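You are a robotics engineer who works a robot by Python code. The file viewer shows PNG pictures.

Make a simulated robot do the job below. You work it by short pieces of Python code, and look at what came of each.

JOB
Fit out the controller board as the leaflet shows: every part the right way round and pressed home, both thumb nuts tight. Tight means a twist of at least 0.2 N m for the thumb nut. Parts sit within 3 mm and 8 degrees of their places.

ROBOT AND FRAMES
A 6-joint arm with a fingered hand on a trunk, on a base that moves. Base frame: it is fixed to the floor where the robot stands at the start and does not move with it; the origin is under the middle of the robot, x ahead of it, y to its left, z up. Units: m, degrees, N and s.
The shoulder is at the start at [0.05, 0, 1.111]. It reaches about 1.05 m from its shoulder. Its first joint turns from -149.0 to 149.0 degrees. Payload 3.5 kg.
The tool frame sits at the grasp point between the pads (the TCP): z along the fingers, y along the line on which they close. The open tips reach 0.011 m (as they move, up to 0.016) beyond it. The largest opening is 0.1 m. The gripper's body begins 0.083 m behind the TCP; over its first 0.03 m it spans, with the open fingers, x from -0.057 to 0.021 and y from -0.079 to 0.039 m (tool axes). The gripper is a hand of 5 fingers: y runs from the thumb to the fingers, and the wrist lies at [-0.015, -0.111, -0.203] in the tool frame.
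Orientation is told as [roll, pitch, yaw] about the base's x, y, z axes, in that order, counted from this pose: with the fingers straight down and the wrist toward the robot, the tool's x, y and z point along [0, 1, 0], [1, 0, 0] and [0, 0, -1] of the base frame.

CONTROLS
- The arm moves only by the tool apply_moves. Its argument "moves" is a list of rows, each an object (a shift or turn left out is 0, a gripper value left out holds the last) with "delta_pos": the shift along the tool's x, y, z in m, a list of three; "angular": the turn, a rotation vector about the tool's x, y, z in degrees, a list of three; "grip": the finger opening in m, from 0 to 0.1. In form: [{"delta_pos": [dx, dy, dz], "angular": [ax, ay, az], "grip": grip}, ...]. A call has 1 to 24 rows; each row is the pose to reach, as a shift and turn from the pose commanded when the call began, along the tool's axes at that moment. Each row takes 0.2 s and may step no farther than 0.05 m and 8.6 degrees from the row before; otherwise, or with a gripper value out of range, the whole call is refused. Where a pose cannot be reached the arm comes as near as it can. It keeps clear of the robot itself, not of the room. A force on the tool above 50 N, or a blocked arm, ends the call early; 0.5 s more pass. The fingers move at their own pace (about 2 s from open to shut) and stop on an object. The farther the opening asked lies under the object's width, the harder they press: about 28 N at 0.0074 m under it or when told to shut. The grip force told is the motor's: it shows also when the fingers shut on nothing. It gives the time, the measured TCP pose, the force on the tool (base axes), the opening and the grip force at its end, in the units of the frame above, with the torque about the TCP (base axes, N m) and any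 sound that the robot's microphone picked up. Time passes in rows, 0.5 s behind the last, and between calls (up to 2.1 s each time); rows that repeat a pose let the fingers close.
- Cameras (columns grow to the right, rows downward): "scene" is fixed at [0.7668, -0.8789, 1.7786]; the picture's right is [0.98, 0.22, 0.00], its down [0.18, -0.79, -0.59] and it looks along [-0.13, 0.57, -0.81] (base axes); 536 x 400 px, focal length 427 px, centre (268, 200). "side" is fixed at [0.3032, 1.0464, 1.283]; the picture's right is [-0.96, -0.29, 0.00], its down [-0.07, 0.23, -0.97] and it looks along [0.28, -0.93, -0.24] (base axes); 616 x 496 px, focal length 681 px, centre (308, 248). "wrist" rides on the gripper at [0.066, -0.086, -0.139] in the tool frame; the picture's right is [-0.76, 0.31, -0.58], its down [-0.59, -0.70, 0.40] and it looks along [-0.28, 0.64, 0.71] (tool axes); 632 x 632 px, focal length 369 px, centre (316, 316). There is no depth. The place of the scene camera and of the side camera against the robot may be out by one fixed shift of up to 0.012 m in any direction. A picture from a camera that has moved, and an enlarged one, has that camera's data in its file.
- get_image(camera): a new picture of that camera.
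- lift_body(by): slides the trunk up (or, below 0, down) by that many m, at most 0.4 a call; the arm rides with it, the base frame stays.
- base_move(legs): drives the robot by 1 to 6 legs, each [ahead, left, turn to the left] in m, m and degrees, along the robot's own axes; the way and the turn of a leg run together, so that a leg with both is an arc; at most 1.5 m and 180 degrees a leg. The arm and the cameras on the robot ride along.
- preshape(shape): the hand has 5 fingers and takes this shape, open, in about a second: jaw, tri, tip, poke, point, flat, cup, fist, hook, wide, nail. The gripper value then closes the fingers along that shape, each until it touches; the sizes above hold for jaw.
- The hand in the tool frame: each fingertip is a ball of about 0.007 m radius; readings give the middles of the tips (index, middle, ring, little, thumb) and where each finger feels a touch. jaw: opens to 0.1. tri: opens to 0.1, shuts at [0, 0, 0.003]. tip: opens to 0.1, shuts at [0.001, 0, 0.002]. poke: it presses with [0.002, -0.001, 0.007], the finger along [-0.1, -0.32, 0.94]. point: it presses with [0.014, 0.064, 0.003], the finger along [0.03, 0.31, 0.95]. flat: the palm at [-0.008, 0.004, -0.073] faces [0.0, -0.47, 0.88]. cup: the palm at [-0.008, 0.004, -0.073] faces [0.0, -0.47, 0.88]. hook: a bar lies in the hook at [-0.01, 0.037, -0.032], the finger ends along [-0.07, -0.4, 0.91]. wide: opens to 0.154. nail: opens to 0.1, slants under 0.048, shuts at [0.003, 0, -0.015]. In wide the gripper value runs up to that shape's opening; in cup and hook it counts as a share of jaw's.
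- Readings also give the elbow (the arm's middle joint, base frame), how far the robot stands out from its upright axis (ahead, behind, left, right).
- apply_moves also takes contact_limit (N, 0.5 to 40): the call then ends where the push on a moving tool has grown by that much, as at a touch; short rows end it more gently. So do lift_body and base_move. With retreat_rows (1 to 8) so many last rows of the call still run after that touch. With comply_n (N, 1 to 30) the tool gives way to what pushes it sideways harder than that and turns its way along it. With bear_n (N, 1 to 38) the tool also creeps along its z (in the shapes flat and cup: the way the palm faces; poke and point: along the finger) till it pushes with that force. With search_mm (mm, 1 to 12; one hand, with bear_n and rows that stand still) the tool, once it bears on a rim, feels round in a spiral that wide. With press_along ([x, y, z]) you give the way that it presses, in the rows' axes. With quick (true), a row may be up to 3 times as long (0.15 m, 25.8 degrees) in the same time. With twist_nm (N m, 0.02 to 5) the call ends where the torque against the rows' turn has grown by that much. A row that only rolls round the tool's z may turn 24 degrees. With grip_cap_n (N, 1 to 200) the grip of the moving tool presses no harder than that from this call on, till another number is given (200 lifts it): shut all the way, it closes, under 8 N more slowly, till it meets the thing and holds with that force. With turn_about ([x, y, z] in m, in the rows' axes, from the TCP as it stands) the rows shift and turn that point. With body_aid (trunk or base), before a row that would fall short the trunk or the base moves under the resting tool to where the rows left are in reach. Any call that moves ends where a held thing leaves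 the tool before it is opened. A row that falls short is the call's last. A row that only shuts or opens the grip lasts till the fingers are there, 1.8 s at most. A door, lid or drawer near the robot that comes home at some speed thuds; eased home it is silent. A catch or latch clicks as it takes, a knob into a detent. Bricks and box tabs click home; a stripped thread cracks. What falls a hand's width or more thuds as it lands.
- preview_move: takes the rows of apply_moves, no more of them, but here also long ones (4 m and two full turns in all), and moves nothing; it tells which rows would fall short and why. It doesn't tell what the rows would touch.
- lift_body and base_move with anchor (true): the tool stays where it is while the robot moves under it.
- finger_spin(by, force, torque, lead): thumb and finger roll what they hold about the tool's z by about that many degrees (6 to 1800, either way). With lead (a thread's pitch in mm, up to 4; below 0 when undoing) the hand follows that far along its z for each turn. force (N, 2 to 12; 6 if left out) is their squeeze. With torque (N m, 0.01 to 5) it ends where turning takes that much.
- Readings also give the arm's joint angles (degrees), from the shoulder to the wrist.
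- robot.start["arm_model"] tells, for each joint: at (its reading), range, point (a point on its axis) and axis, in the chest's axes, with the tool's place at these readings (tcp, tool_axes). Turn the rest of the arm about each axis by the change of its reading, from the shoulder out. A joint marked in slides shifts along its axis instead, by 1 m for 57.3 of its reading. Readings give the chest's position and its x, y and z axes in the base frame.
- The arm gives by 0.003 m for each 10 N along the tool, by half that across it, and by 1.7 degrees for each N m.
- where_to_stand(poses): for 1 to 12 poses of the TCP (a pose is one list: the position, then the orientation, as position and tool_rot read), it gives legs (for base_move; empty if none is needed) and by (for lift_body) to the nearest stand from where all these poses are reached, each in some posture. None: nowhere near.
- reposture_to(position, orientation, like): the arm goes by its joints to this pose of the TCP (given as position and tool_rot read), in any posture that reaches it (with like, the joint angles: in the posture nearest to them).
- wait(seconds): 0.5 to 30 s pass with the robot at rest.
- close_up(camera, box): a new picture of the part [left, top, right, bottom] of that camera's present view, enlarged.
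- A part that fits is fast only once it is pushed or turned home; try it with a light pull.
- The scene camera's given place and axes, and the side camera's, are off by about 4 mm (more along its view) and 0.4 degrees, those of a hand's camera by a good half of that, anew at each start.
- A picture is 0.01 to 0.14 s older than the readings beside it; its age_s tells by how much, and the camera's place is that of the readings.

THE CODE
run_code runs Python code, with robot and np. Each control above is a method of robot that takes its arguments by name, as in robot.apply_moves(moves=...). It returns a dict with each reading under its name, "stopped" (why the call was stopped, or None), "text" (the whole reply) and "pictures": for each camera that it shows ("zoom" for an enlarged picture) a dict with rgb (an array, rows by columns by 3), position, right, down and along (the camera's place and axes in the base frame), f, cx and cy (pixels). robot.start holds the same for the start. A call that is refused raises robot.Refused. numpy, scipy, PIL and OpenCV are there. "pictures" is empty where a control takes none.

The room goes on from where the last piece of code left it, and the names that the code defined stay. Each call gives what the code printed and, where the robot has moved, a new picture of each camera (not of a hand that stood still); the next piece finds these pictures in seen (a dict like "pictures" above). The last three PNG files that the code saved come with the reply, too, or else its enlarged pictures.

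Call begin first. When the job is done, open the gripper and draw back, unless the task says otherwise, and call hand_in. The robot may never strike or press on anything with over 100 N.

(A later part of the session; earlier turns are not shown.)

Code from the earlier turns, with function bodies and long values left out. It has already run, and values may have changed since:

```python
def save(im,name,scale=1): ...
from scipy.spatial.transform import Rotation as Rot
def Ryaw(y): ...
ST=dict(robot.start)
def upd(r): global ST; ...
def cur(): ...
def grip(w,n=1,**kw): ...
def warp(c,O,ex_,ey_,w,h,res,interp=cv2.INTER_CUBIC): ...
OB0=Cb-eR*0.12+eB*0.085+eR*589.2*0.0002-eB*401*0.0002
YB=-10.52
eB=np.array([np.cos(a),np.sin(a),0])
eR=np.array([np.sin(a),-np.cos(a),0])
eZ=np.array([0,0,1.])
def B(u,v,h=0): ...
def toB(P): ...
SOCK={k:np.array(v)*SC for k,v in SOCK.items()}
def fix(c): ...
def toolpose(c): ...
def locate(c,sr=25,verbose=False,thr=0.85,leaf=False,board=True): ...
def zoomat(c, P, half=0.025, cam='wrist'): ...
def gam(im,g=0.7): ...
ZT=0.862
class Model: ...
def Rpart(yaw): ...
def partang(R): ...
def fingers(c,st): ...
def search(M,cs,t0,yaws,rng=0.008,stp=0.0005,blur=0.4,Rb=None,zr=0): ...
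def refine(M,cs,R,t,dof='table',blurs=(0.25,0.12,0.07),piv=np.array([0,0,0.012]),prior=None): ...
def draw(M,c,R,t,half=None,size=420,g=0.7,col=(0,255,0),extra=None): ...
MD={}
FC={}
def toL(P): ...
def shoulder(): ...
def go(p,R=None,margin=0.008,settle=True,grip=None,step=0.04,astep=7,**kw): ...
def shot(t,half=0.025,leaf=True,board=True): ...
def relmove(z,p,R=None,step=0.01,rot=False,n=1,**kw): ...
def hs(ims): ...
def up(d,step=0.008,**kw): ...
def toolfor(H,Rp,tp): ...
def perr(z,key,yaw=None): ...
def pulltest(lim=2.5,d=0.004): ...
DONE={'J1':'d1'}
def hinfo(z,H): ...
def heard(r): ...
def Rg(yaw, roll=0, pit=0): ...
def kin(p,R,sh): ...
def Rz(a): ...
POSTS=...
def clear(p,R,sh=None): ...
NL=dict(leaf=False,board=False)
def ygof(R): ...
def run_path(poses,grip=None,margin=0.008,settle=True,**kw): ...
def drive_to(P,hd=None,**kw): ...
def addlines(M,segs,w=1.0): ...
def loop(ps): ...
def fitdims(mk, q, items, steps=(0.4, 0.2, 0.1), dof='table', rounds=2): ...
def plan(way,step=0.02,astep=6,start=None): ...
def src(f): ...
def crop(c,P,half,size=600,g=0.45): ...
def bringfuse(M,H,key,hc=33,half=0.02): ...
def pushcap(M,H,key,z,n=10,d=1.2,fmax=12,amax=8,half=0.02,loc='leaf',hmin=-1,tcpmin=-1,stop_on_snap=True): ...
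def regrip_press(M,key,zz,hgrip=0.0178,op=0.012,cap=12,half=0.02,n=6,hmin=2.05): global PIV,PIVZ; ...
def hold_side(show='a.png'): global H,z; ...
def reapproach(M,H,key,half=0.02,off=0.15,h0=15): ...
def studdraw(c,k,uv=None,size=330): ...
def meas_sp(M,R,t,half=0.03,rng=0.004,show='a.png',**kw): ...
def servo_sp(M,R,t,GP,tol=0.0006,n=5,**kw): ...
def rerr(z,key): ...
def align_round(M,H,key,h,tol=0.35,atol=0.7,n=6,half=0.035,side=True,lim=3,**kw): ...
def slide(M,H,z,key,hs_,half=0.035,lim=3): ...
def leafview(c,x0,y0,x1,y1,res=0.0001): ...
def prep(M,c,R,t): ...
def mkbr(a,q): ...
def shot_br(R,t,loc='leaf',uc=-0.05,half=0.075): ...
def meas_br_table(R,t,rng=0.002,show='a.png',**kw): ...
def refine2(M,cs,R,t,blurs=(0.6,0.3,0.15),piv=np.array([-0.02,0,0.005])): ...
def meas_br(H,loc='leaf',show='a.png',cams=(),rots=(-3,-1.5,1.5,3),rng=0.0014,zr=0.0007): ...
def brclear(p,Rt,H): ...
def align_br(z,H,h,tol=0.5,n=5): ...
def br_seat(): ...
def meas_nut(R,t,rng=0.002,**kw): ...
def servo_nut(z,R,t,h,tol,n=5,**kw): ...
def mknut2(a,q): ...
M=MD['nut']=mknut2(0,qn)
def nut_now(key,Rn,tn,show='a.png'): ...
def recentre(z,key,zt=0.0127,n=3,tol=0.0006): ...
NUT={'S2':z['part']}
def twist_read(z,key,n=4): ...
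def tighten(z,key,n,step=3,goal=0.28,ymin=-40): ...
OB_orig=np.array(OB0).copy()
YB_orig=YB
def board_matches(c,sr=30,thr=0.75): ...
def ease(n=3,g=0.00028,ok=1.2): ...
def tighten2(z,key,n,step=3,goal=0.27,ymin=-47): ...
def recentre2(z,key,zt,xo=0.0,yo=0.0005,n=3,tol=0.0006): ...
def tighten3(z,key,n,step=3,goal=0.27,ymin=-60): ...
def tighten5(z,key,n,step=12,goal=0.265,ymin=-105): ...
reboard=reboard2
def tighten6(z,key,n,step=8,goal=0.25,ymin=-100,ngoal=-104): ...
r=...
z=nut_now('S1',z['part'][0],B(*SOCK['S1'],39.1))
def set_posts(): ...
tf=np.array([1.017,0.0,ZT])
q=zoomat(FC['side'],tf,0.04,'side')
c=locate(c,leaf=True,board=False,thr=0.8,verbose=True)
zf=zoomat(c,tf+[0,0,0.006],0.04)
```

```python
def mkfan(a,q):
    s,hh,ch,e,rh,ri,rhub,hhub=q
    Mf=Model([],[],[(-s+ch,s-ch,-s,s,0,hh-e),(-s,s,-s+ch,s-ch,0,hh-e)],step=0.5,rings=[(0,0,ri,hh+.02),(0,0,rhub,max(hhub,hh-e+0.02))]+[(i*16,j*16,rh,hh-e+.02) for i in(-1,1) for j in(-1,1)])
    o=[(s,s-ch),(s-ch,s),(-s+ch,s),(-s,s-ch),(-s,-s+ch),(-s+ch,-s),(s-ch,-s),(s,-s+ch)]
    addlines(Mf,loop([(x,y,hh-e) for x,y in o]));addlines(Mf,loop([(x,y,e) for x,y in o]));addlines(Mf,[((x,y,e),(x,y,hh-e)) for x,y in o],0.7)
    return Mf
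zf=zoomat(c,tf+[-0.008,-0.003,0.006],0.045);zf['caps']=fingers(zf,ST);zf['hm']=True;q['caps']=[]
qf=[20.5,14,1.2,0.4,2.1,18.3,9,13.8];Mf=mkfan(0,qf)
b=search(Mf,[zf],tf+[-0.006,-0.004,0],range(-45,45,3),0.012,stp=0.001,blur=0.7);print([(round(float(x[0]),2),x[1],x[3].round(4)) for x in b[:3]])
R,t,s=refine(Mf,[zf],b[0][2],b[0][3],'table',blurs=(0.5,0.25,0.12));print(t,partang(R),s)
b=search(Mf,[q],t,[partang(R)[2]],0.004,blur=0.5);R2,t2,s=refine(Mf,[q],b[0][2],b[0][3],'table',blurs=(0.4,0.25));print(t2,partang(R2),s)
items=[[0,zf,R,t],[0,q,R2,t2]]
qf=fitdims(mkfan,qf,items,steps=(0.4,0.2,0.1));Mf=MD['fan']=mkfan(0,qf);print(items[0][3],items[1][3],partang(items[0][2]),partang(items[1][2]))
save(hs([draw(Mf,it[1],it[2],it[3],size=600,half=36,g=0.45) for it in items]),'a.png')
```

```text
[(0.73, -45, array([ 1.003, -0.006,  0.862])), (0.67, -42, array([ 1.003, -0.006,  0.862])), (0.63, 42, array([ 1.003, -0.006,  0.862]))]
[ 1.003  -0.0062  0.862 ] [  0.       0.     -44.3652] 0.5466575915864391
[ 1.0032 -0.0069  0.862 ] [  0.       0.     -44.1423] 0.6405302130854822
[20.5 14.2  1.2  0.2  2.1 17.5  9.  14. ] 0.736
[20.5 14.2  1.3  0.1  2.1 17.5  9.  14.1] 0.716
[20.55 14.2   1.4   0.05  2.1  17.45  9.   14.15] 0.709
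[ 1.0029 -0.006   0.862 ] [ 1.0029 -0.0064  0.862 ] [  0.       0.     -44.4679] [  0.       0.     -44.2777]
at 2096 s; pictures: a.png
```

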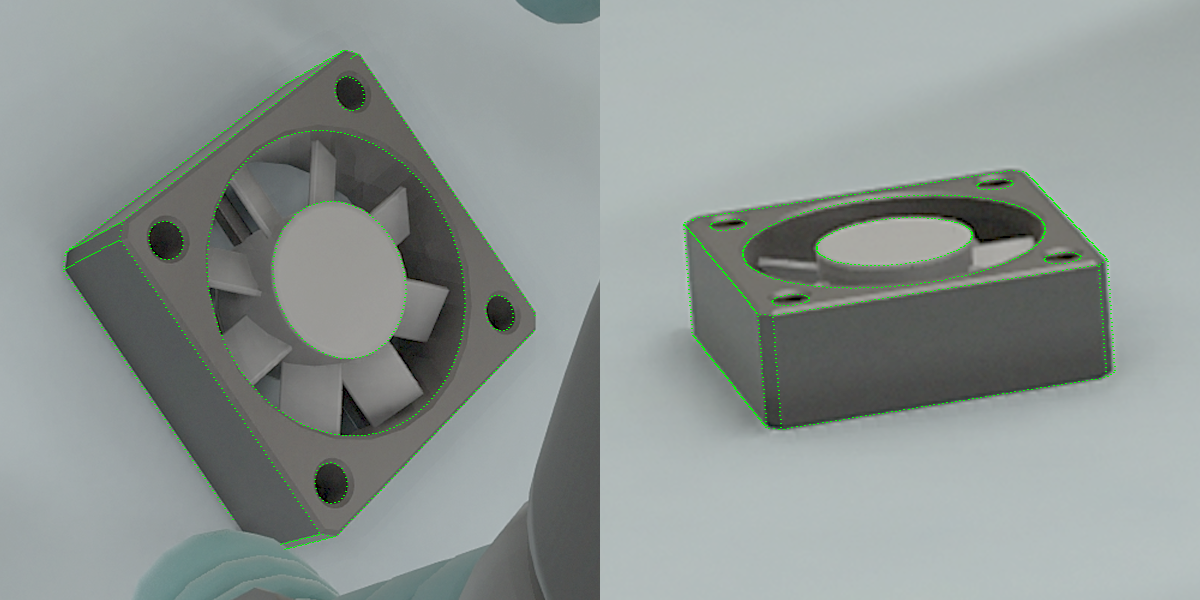

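```python
RF,TF=items[0][2],items[0][3];POSTS['fan']=(TF,0.877,0.029)
views=[zf]
for P,Rt in (([1.0,-0.0,0.945],Rg(-44.4)),([1.005,-0.075,0.94],Rg(-60))):
    print(clear(np.array(P),Rt),kin(np.array(P),Rt,shoulder()))
P=np.array([1.01,-0.02,0.935]);Rt=Rg(-60);print(clear(P,Rt))
go(P,Rt)
c=fix(robot.get_image(camera='wrist')['pictures']['wrist']);z2=zoomat(c,TF+[0,0,0.006],0.035);views.append(z2)
ims=[]
for v_ in views:
    v_['caps']=fingers(v_,ST) if v_ is z2 else v_['caps'];b=search(Mf,[v_],TF,[-44.4],0.004);R,t,s=refine(Mf,[v_],b[0][2],b[0][3],'table')
    im,uv=warp(v_,t+R@[-0.025,0.025,0.002],R[:,0],-R[:,1],0.05,0.05,0.00008);ims.append(gam(im,0.4))
save(hs(ims),'a.png')
```

```text
{'leaf': 0.0671, 'il': 2, 'wall': 0.13, 'iw': 0, 'table': 0.088, 'post': (0.0575, 'fan', 22)} (np.float64(0.7743739715880957), np.float64(60.05492354797766))
{'leaf': 0.0199, 'il': 4, 'wall': 0.1147, 'iw': 0, 'table': 0.083, 'post': (0.0584, 'fan', 23)} (np.float64(0.8049576413862436), np.float64(65.78326803198965))
{'leaf': 0.0617, 'il': 2, 'wall': 0.1194, 'iw': 0, 'table': 0.078, 'post': (0.0475, 'fan', 23)}
at 2097 s; pictures: scene, wrist, side, a.png
```

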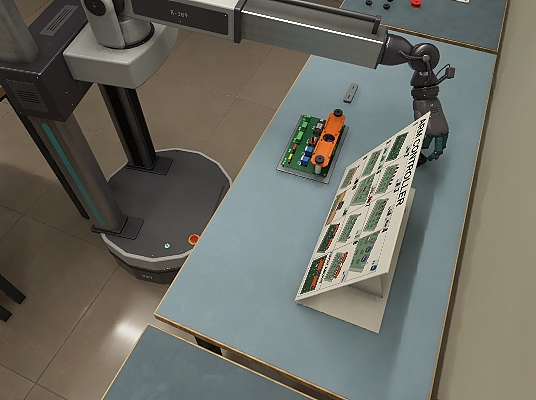

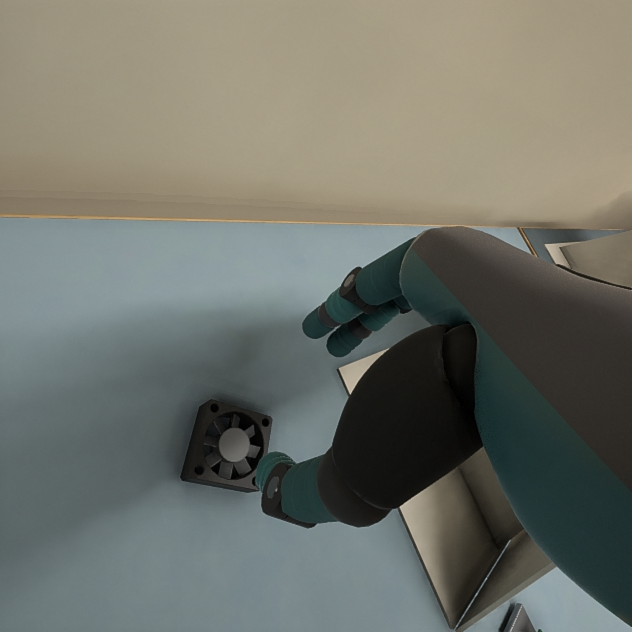

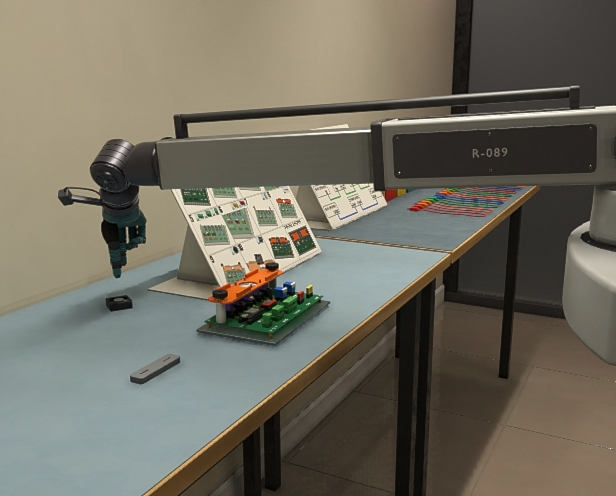

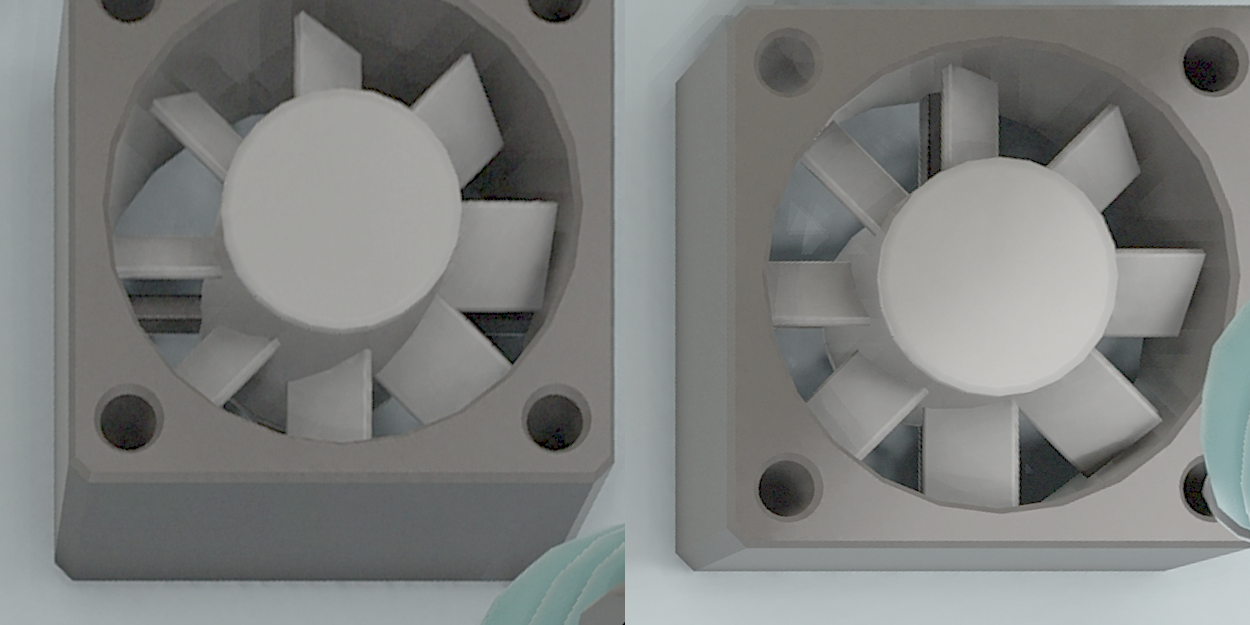

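```python
M=MD['fan'];R,t=RF,TF;POSTS.pop('fan')
go(t+[0,0,0.045],Ryaw(-44.4),grip=0.056,step=0.02);grip(0.056,2);print(ST['fingertips'])
def meas_fan(R,t,rng=0.003,dof='table'):
    z=shot(t-[0,0,0.005],0.038,**NL);z['hm']=True
    b=search(M,[z],t,np.arange(-2,3,2),rng,Rb=lambda y:Rz(y)@R);R,t,s=refine(M,[z],b[0][2],b[0][3],dof);z['score']=s
    save(draw(M,z,R,t,size=560,half=38,g=0.45),'a.png');return z,R,t
def servo_fan(z,R,t,h,tol,n=5,dof='table'):
    for i in range(n):
        p,Rt=toolpose(z);e=t+Rt@[0,0.0005,0]+[0,0,h]-p;dy=partang(R)[2]-ygof(Rt)[0]
        if (abs(e).max()<tol and abs(dy)<0.7) or i==n-1: break
        r=relmove(z,p+e,Ryaw(partang(R)[2]),rot=abs(dy)>0.5,contact_limit=3,step=0.004);z,R,t=meas_fan(R,t,dof=dof)
        if r['stopped']: break
    p,Rt=toolpose(z);print('fan in tool',(Rt.T@(t-p)*1000).round(2),t,'dyaw',round(partang(R)[2]-ygof(Rt)[0],2),round(z['score'],2),ST.get('touch'));return z,R,t
z,R,t=meas_fan(R,t)
z,R,t=servo_fan(z,R,t,0.026,0.0012)
z,R,t=servo_fan(z,R,t,0.0133,0.0008,dof='tablez')
```

```text
[[0.0085, 0.0351, 0.0037], [-0.0076, 0.0346, 0.0029], [-0.0229, -0.0166, -0.0409], [-0.0333, -0.0166, -0.0495], [-0.0001, -0.0355, 0.0029]]
fan in tool [ 0.04 -0.65 24.9 ] [ 1.004  -0.0059  0.862 ] dyaw -0.34 0.52 None
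fan in tool [ 0.03 -0.84 13.17] [ 1.0045 -0.0075  0.8629] dyaw -0.3 0.58 None
at 2103 s; pictures: scene, wrist, side, a.png
```

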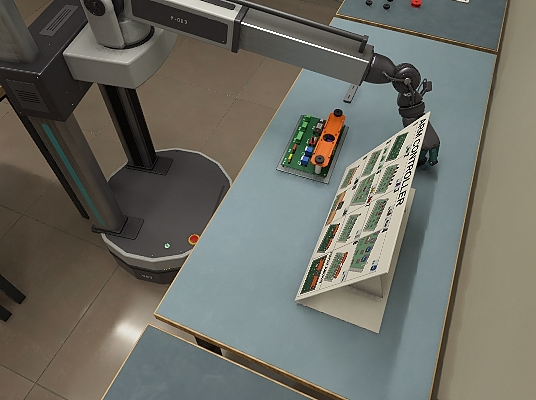

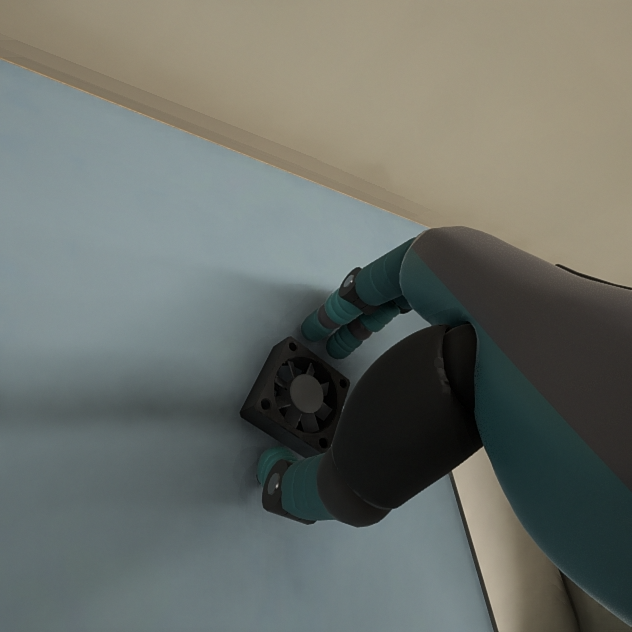

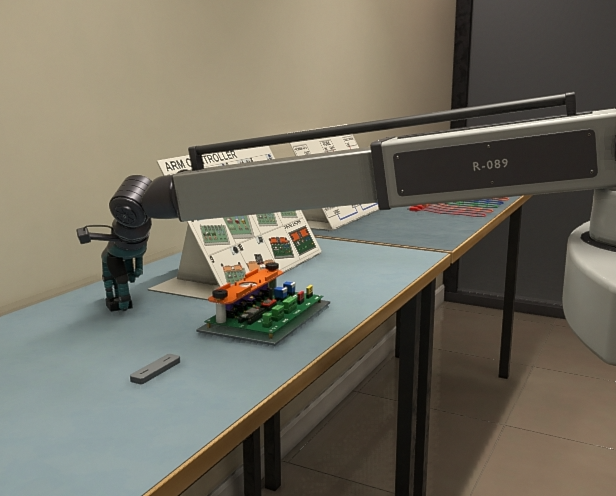

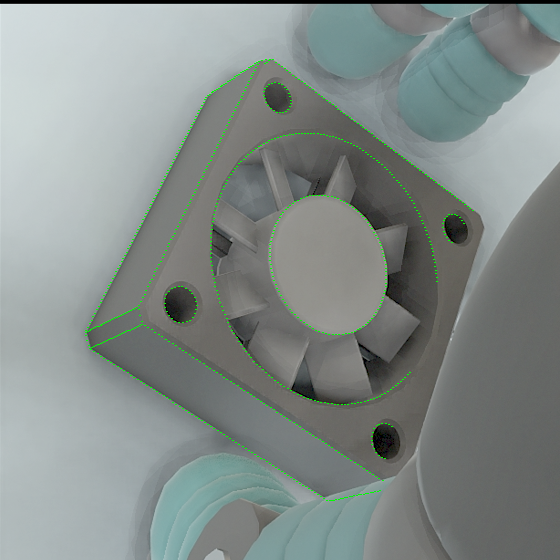

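```python
p,Rt=toolpose(z);H=(Rt.T@R,Rt.T@(t-p));PIV=R.T@(p+Rt@[0,0,0.003]-t);PIVZ=0.003
r=grip(0.0,4,grip_cap_n=6);print(r['width'],r['grasp_force'],r.get('touch'),r.get('mean force'))
r=grip(0.0,3);print(r['width'],r['grasp_force'],r.get('touch'),r.get('mean force'))
up(0.005,0.002)
def meas_f(H,loc='leaf',cams=('side',),rots=(-4,-2,2,4),rng=0.002,zr=0.001,show='a.png'):
    c=robot.get_image(camera='wrist')['pictures']['wrist']
    c=locate(c,leaf=(loc=='leaf'),thr=0.78) if loc else fix(c)
    p,Rt=toolpose(c);R=Rt@H[0];t=p+Rt@H[1];caps=fingers(c,ST)
    z=zoomat(c,t+R[:,2]*0.007,0.038);z['caps']=caps;z['hm']=True;z['n']=c.get('n',0);cs=[z]
    for k in cams: q=zoomat(FC[k],t+R[:,2]*0.007,0.035,k);q['caps']=caps;cs.append(q)
    z0=t+R@PIV;bs=[]
    for rv in [(0,0,0)]+[tuple(np.eye(3)[k]*s) for k in range(3) for s in rots]:
        Rn=R@Rot.from_rotvec(rv,degrees=True).as_matrix();bs.append(search(M,cs,z0-Rn@PIV,[0],rng,Rb=lambda y:Rn,zr=zr)[0])
    bs.sort(key=lambda b:-b[0])
    Rn,tn,s=max([refine(M,cs,b[2],b[3],'all',piv=PIV,blurs=(0.4,0.25,0.12,0.07)) for b in bs[:2]],key=lambda q:q[2])
    z['cs']=cs[1:];z['part']=(Rn,tn);z['score']=s;Hn=(Rt.T@Rn,Rt.T@(tn-p))
    if show: save(hs([draw(M,q,Rn,tn,size=500,half=38,g=0.5) for q in cs]),show)
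    return z,Hn
z,H=meas_f(H,loc=False,cams=(),rng=0.004);hinfo(z,H)
```

```text
0.0363 6.0 [[0.0078, 0.0169, 0.0036], [-0.0077, 0.0169, 0.0027], None, None, [-0.0004, -0.0235, 0.0029]] [0.13, 0.04, 0.15]
0.0363 6.7 [[0.0079, 0.017, 0.0049], [-0.0083, 0.0174, 0.0039], None, None, [-0.0003, -0.0243, 0.0027]] [0.03, 0.16, 0.06]
hold [-0.51 -3.24 13.19] ang [ -0.85   0.36 -42.43] score 0.493 w 0.0363 gf 5.5 touch [[0.0078, 0.0175, 0.004], [-0.0085, 0.0166, 0.0033], [0.0006, -0.0245, 0.003]]
at 2107 s; pictures: scene, wrist, side, a.png
```

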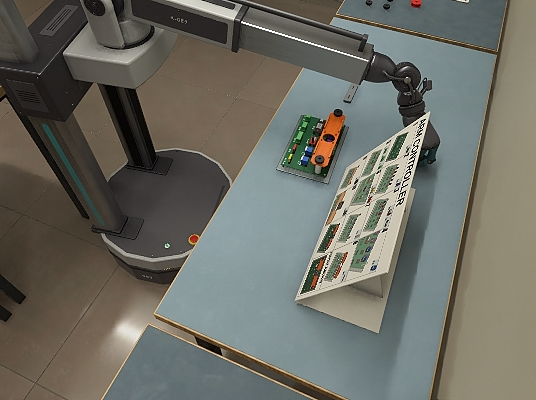

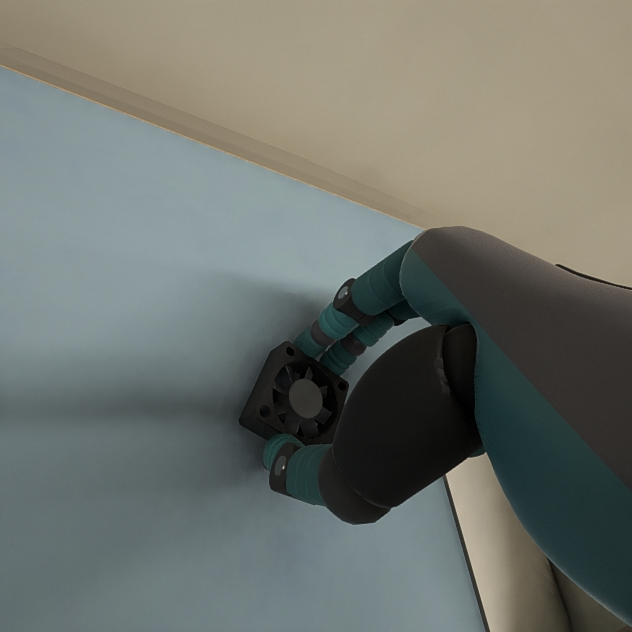

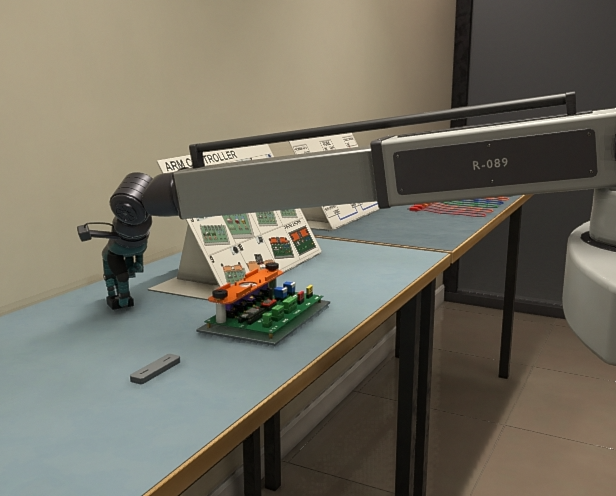

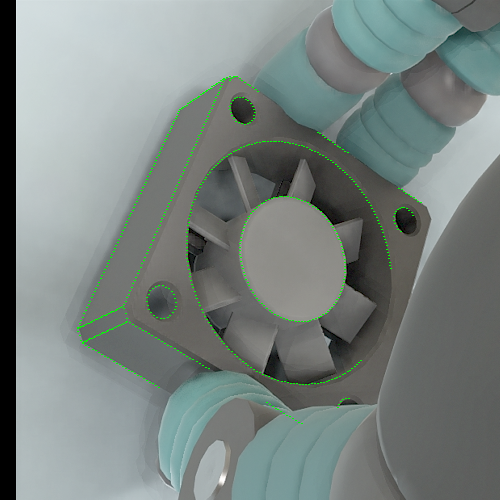

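```python
reboard(wrist=False)
BRR,BRT=br_seat();print(toB(BRT))
SOCK['FAN']=toB(BRT)[:2];FYAW=partang(BRR)[2]
up(0.025,0.006)
for k in ('br2','br3'): POSTS.pop(k)
Rp=Rpart(FYAW);pt,Rn=toolfor(H,Rp,B(*SOCK['FAN'],61));print(pt,kin(pt,Rn,shoulder()),clear(pt,Rn))
p,Rt=cur();yf=ygof(Rn)[0]
poses=plan([([0.90,0.0,pt[2]+0.003],-25),(pt+[0.03,0,0.003],yf),(pt,yf)],step=0.012,astep=3)
run_path(poses)
z,H=meas_f(H,cams=('side',));hinfo(z,H);perr(z,'FAN',FYAW)
```

```text
board: from the start [ 3.67 15.04  0.  ] mm 3.04 deg; n 15 res 0.015
S1 [ 0.27  0.42 36.08] S2 [ 0.55  0.26 36.27] ang [ 0.09 -0.06 -0.05] score 0.617 n 0 F [-0.3, 0.2, -1.0] w 0.0363 gf 5.5
[ 0.406  38.2849 36.1732]
[ 0.755  -0.0323  0.9564] (np.float64(0.522523615498673), np.float64(48.8754258625841)) {'leaf': 0.0851, 'il': 15, 'wall': 0.3589, 'iw': 15, 'table': 0.0994, 'post': (0.0237, 'br1', 23)}
seg leaf (0.0316, 17) wall 0.1337 table 0.0538 L 0.661-0.771 j5 53-57
seg leaf (0.0256, 17) wall 0.2358 table 0.1026 L 0.552-0.649 j5 50-52
seg leaf (0.071, 15) wall 0.3391 table 0.0996 L 0.523-0.543 j5 49-50
hold [-0.19 -3.81 12.42] ang [-0.76  1.01 -7.86] score 0.649 w 0.0356 gf 6.0 touch [[0.009, 0.0168, 0.0039], [-0.0093, 0.017, 0.0033], [0.001, -0.024, 0.0035]]
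FAN off u,v,h [ 2.28 -0.61 63.11] ang [-1.02 -0.75 -0.33] score 0.649 n 8 F [-0.2, -0.4, -0.4] w 0.0356 gf 6.0
at 2114 s; pictures: scene, wrist, side, b.png, a.png
```

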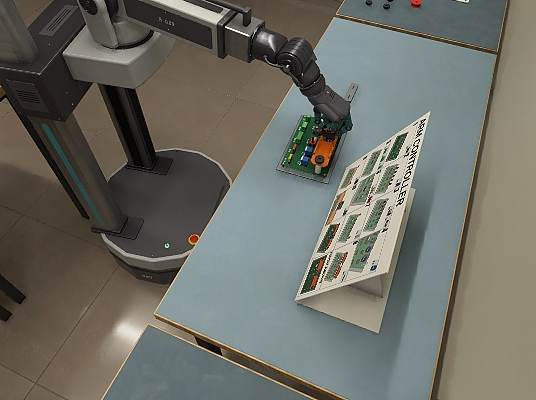

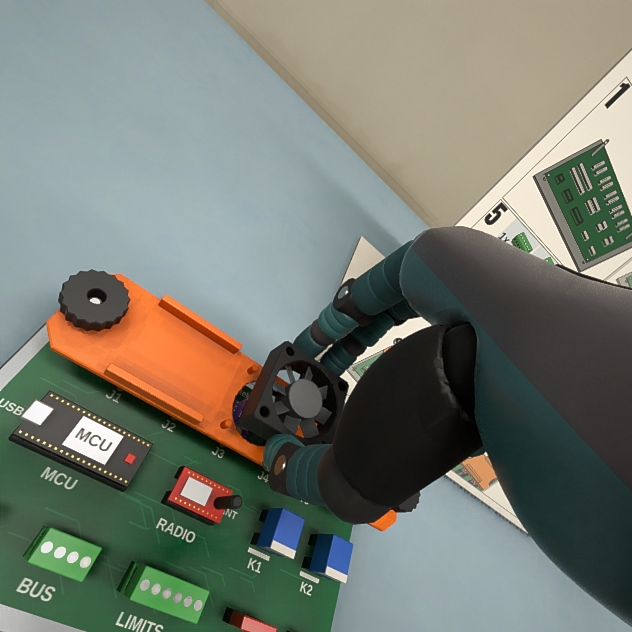

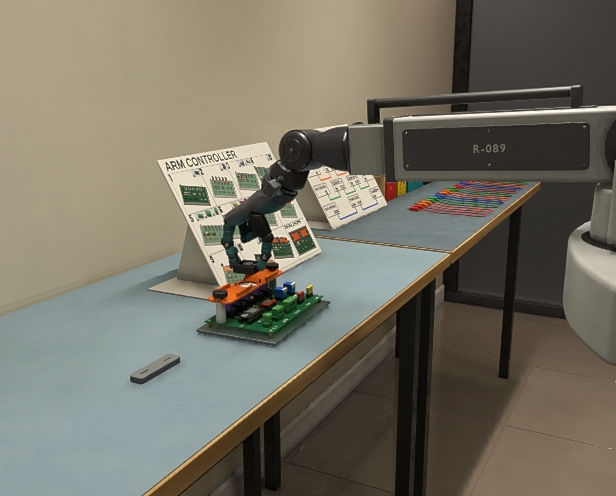

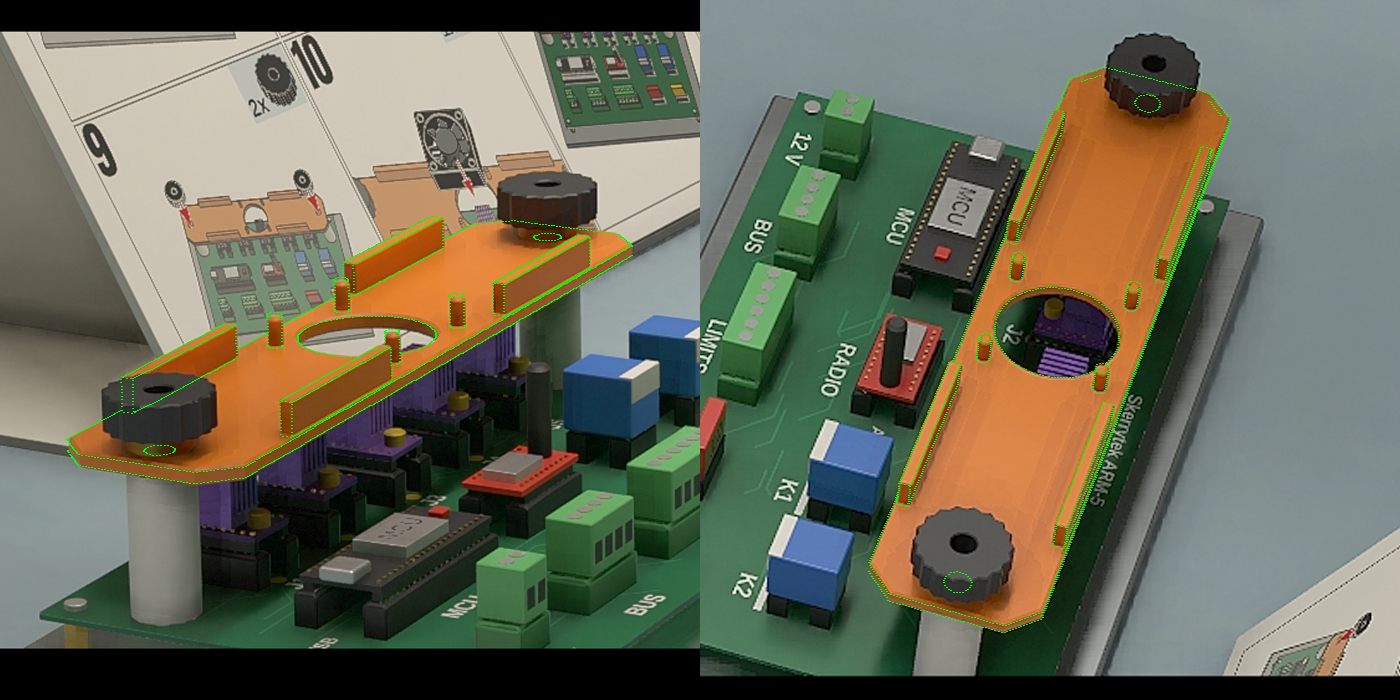

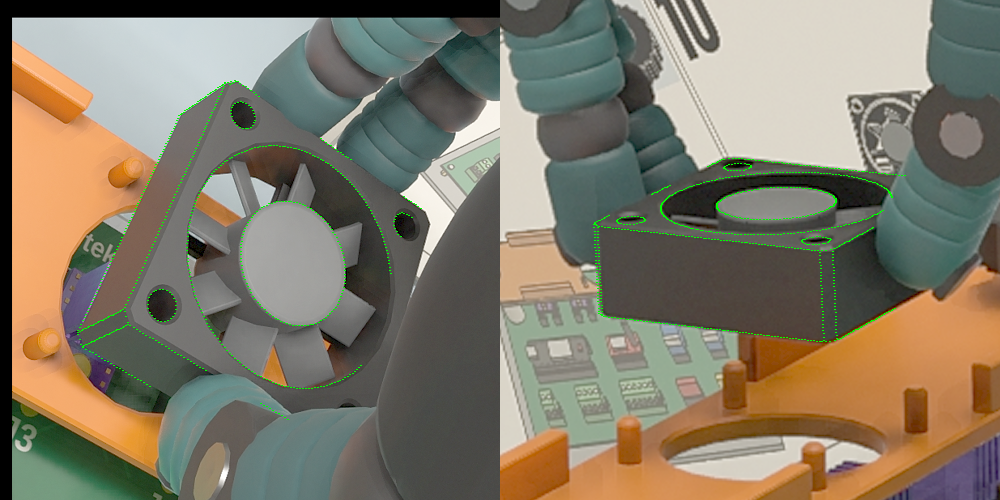

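```python
def align_f(z,H,h,tol=0.35,atol=0.6,n=6):
    Rp=Rpart(FYAW)
    for i in range(n):
        b,an=perr(z,'FAN',FYAW)
        if abs(b[:2]).max()<tol and abs(b[2]-h)<0.9 and abs(an).max()<atol: break
        if i==n-1: print('not converged');break
        rot=abs(an).max()>atol
        p,Rn=toolfor(H,Rp if rot else z['part'][0],B(*SOCK['FAN'],h));r=relmove(z,p,Rn,rot=rot,contact_limit=3,step=0.004)
        z,H=meas_f(H,rots=(-2,2),rng=0.0015)
        if r['stopped']: perr(z,'FAN',FYAW);break
    return z,H
z,H=align_f(z,H,53,tol=0.6)
z,H=align_f(z,H,49,tol=0.4)
```

```text
FAN off u,v,h [ 2.28 -0.61 63.11] ang [-1.02 -0.75 -0.33] score 0.649 n 8 F [-0.2, -0.4, -0.4] w 0.0356 gf 6.0
FAN off u,v,h [ 0.54 -0.17 51.51] ang [ 0.39  0.23 -0.28] score 0.651 n 9 F [0.9, 0.8, 0.1] w 0.0355 gf 5.9
FAN off u,v,h [-0.14  0.04 52.86] ang [ 0.52  0.17 -0.06] score 0.656 n 8 F [0.5, -0.3, -0.3] w 0.0355 gf 5.8
FAN off u,v,h [-0.14  0.04 52.86] ang [ 0.52  0.17 -0.06] score 0.656 n 8 F [0.5, -0.3, -0.3] w 0.0355 gf 5.8
FAN off u,v,h [-0.28 -0.66 49.21] ang [ 0.48  0.08 -0.13] score 0.654 n 9 F [-0.5, 0.4, -0.1] w 0.0355 gf 5.3
FAN off u,v,h [-0.04 -0.28 48.93] ang [ 0.49  0.1  -0.1 ] score 0.656 n 9 F [-0.4, 0.6, -0.4] w 0.0355 gf 6.0
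at 2117 s; pictures: scene, wrist, side, a.png
```

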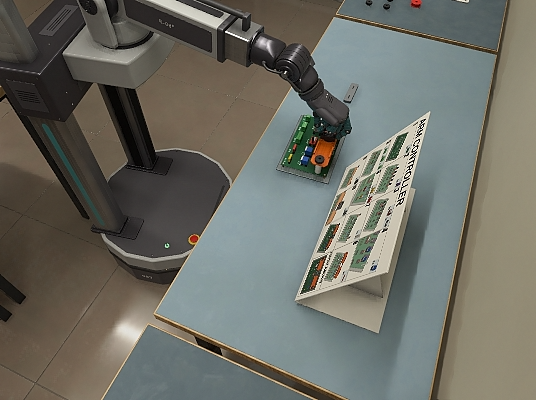

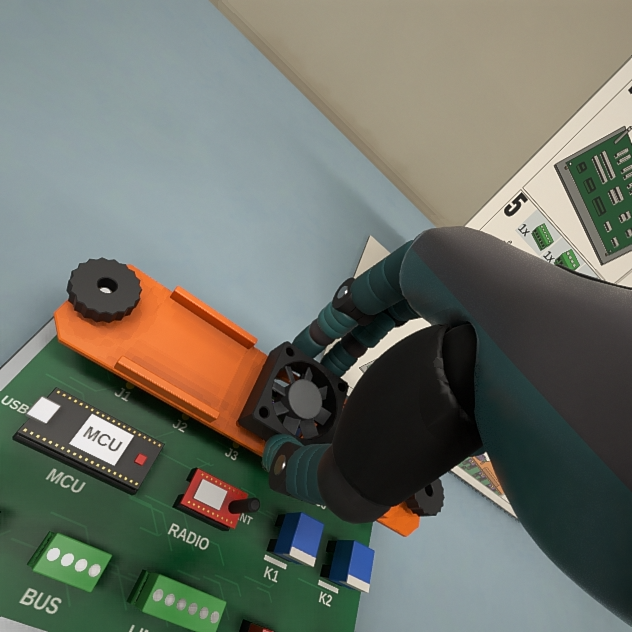

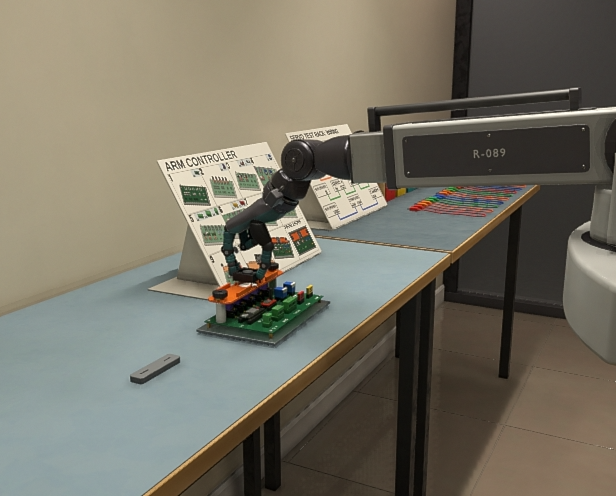

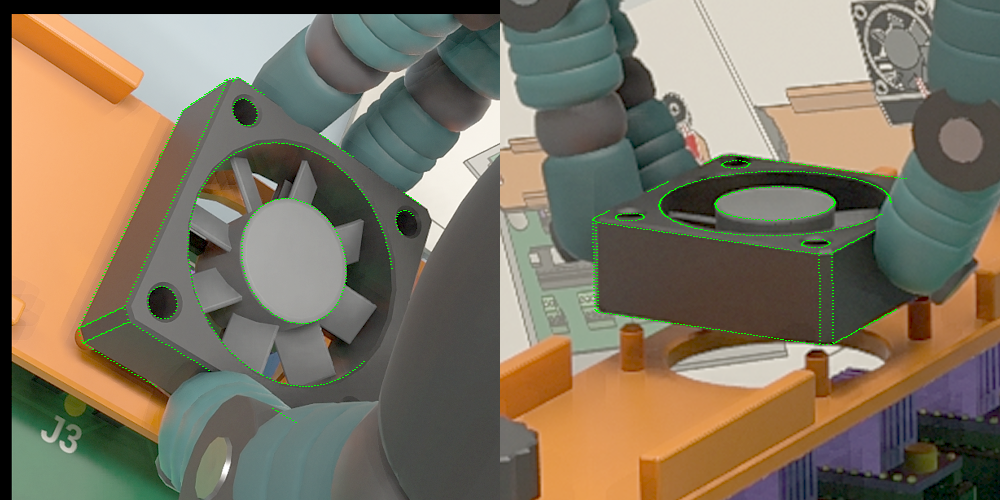

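```python
for i in range(6):
    b,an=perr(z,'FAN',FYAW);p,Rt=toolpose(z);F=np.array(ST.get('mean force',[0,0,0]));Fl=np.array([F@eR,F@eB])
    e=-0.6*b[:2]+(0.3*np.sign(Fl)*(abs(Fl)-0.6).clip(0) if b[2]<46.5 else 0)
    r=relmove(z,p+(eR*e[0]+eB*e[1]-eZ*2.0)/1000,contact_limit=4,step=0.001,n=2)
    z,H=meas_f(H,rots=(-2,2),rng=0.0015);print('   meanF',r.get('mean force'),'hold',(H[1]*1000).round(2),heard(r))
    if r['stopped'] or heard(r) or r['mean force'][2]>3 or toB(z['part'][1])[2]<39.8: break
perr(z,'FAN',FYAW)
```

```text
FAN off u,v,h [-0.04 -0.28 48.93] ang [ 0.49  0.1  -0.1 ] score 0.656 n 9 F [-0.4, 0.6, -0.4] w 0.0355 gf 6.0
   meanF [-0.23, -0.32, -0.51] hold [-0.09 -4.02 12.52] 
FAN off u,v,h [ 0.01 -0.34 47.08] ang [ 0.58  0.22 -0.12] score 0.652 n 10 F [0.2, -0.7, 0.0] w 0.0355 gf 5.9
   meanF [-0.34, 1.55, 1.85] hold [ 0.07 -4.21 12.2 ] 
FAN off u,v,h [ 0.68  0.41 46.3 ] ang [-0.15 -0.03 -0.38] score 0.652 n 10 F [0.0, 1.8, 2.7] w 0.0339 gf 6.2
   meanF [-0.76, 0.58, 0.58] hold [-0.14 -4.36 12.5 ] 
FAN off u,v,h [ 0.05 -0.04 43.55] ang [ 0.35  0.16 -0.22] score 0.659 n 9 F [-0.9, 0.0, 0.0] w 0.0338 gf 6.0
   meanF [-1.72, 1.29, 0.63] hold [ 0.18 -4.74 12.46] 
FAN off u,v,h [ 0.01 -0.02 41.19] ang [ 0.29  1.21 -0.21] score 0.659 n 9 F [-1.3, 1.0, -0.1] w 0.0333 gf 5.9
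   meanF [-0.82, -0.57, 0.98] hold [-0.55 -4.62 12.43] 
FAN off u,v,h [-0.16 -0.01 40.15] ang [ 0.15 -0.42 -0.13] score 0.679 n 9 F [-0.8, -1.2, 1.7] w 0.0333 gf 5.9
STOP stopped in row 3: the force on the tool changed by as much as was asked; the commanded pose now lies on the row's line, as far along as the tool got
   meanF None hold [-0.17 -4.8  12.4 ] heard: snap
FAN off u,v,h [-0.05 -0.27 39.99] ang [-0.37 -0.17  0.01] score 0.679 n 9 F [-1.1, 0.4, 0.7] w 0.0336 gf 5.4
at 2124 s; pictures: scene, wrist, side, a.png
```

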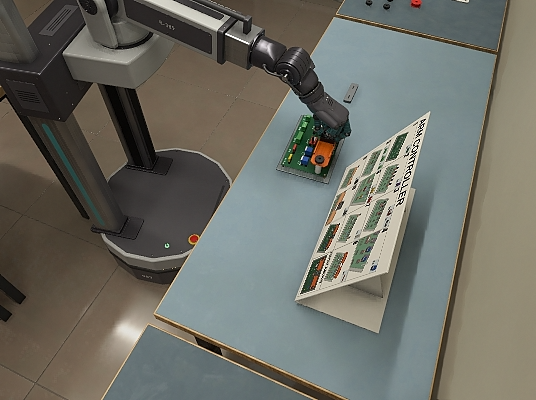

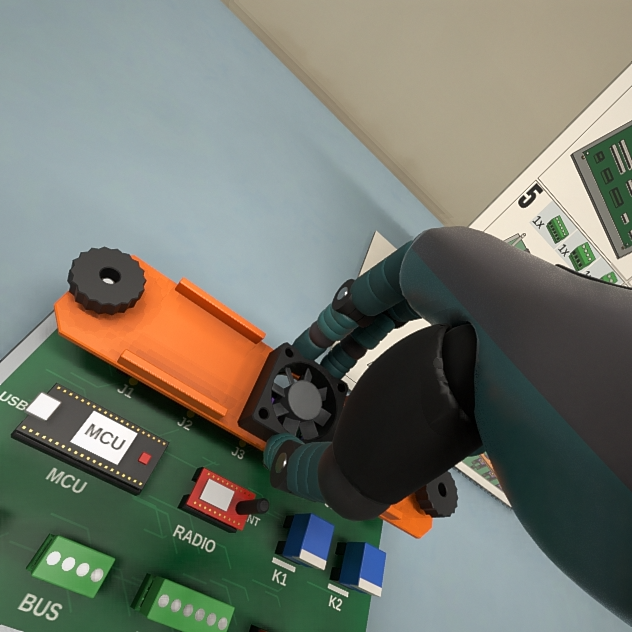

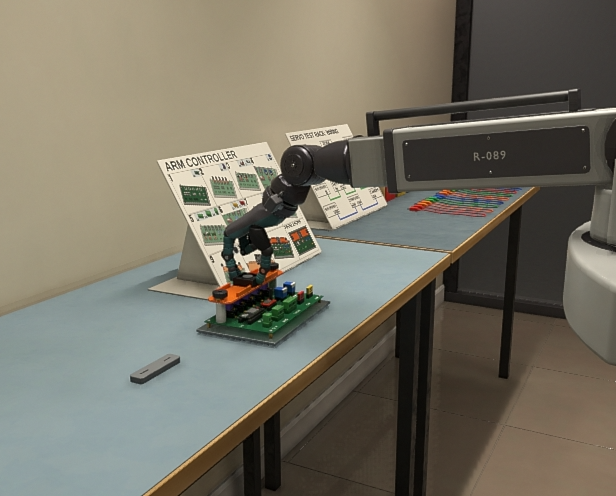

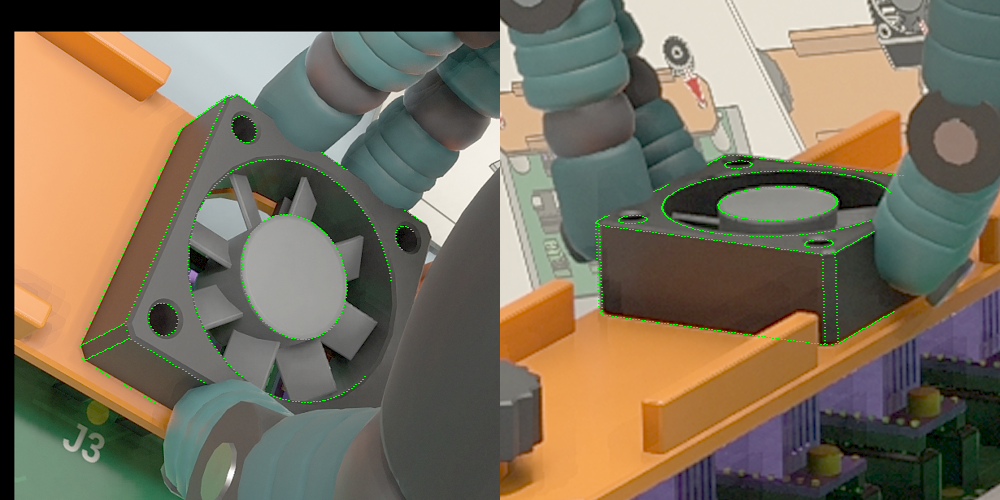

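```python
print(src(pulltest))
p,Rt=toolpose(z);r=relmove(z,p-eZ*0.0018,contact_limit=6,step=0.0009,n=3);print(r.get('mean force'),heard(r))
z,H=meas_f(H,rots=(-2,2),rng=0.0015);perr(z,'FAN',FYAW)
F=ST.get('mean force',ST['wrist_force']);p,Rt=cur();go(p+np.array(F)*[0.0003,0.0003,0.0004],margin=-1);print(ST.get('mean force'))
pulltest(lim=3,d=0.003)
z,H=meas_f(H,rots=(-2,2),rng=0.0015,zr=0.002);perr(z,'FAN',FYAW)
```

```text
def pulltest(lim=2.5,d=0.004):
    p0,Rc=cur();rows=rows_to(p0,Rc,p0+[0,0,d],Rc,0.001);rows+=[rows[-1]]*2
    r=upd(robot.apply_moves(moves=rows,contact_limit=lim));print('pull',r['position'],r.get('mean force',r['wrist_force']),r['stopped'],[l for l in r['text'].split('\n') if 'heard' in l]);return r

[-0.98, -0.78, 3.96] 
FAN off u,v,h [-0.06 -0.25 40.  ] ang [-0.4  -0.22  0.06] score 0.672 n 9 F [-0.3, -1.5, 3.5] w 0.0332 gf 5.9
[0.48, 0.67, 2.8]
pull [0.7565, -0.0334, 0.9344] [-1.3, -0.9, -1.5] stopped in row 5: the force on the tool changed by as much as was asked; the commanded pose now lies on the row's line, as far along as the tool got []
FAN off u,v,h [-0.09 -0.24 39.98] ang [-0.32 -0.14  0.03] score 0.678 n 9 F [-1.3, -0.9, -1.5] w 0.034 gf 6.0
at 2128 s; pictures: scene, wrist, side, a.png
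```

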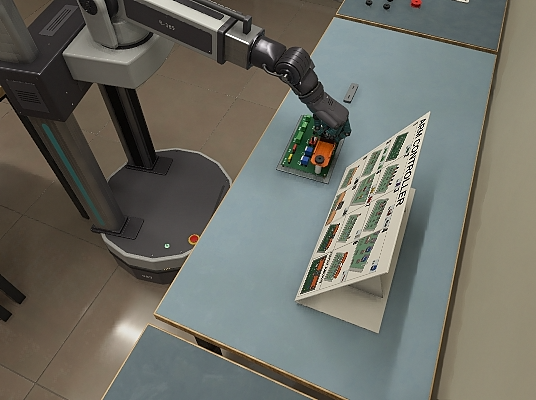

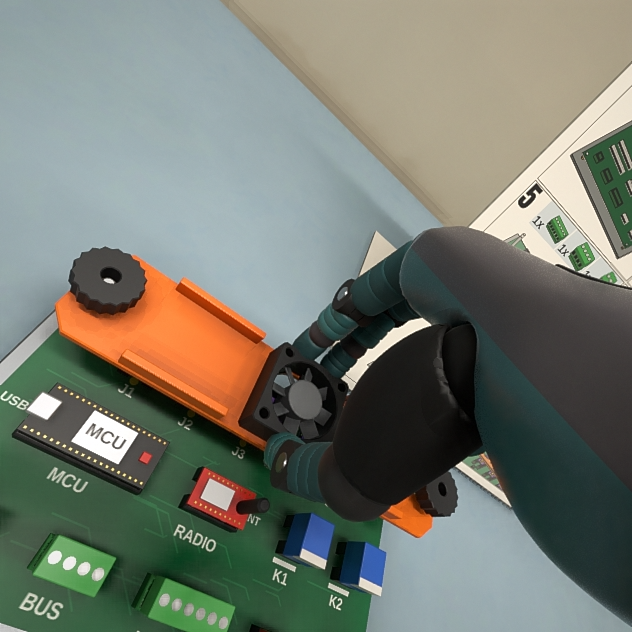

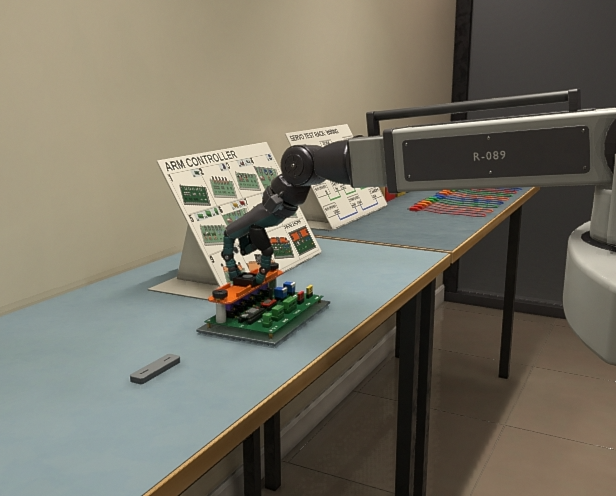

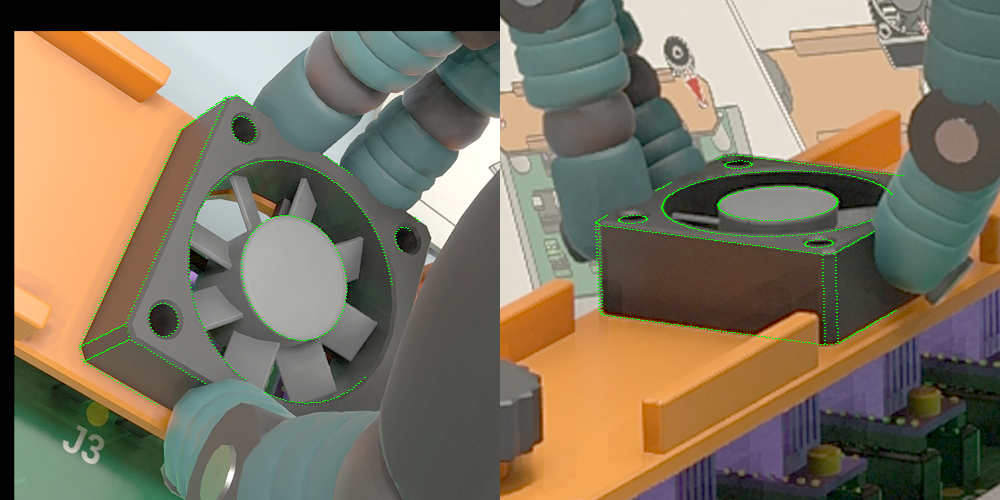

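```python
F=ST.get('mean force',ST['wrist_force']);p,Rt=cur();go(p+np.array(F)*[0.0003,0.0003,0.0003],margin=-1)
r=grip(0.052,2);print(r['width'],r.get('touch'),heard(r))
r=up(0.014,0.004,contact_limit=3);print(r['stopped'])
if not r['stopped']: r=up(0.04,0.01,contact_limit=4)
POSTS['fanon']=(B(0,38,0),0.937,0.029)
reboard()
Rn,tn=z['part']
c=robot.get_image(camera='wrist')['pictures']['wrist'];c=locate(c,leaf=True,thr=0.78)
zz=zoomat(c,tn+[0,0,0.005],0.035);zz['caps']=fingers(zz,ST);zz['hm']=True;zz['n']=c['n']
qs=[zoomat(FC[k],tn+[0,0,0.005],0.03,k) for k in ('side','scene')]
Rn,tn,s=refine(M,[zz]+qs,Rn,tn,'all');zz['part']=(Rn,tn);zz['score']=s;perr(zz,'FAN',FYAW);DONE['FAN']=(Rn,tn)
save(hs([crop(q,tn+[0,0,0.005],34,600,0.6) for q in qs]),'a.png');save(gam(zz['rgb'],0.6),'b.png')
```

```text
0.0535 None 
None
board: from the start [ 3.69 15.04  0.  ] mm 3.04 deg; n 14 res 0.018
FAN off u,v,h [-0.11 -0.13 39.94] ang [-0.21  0.04  0.27] score 0.703 n 15 F [-0.4, 0.0, -0.6] w 0.0535 gf 0.1
at 2133 s; pictures: scene, wrist, side, a.png, b.png
```

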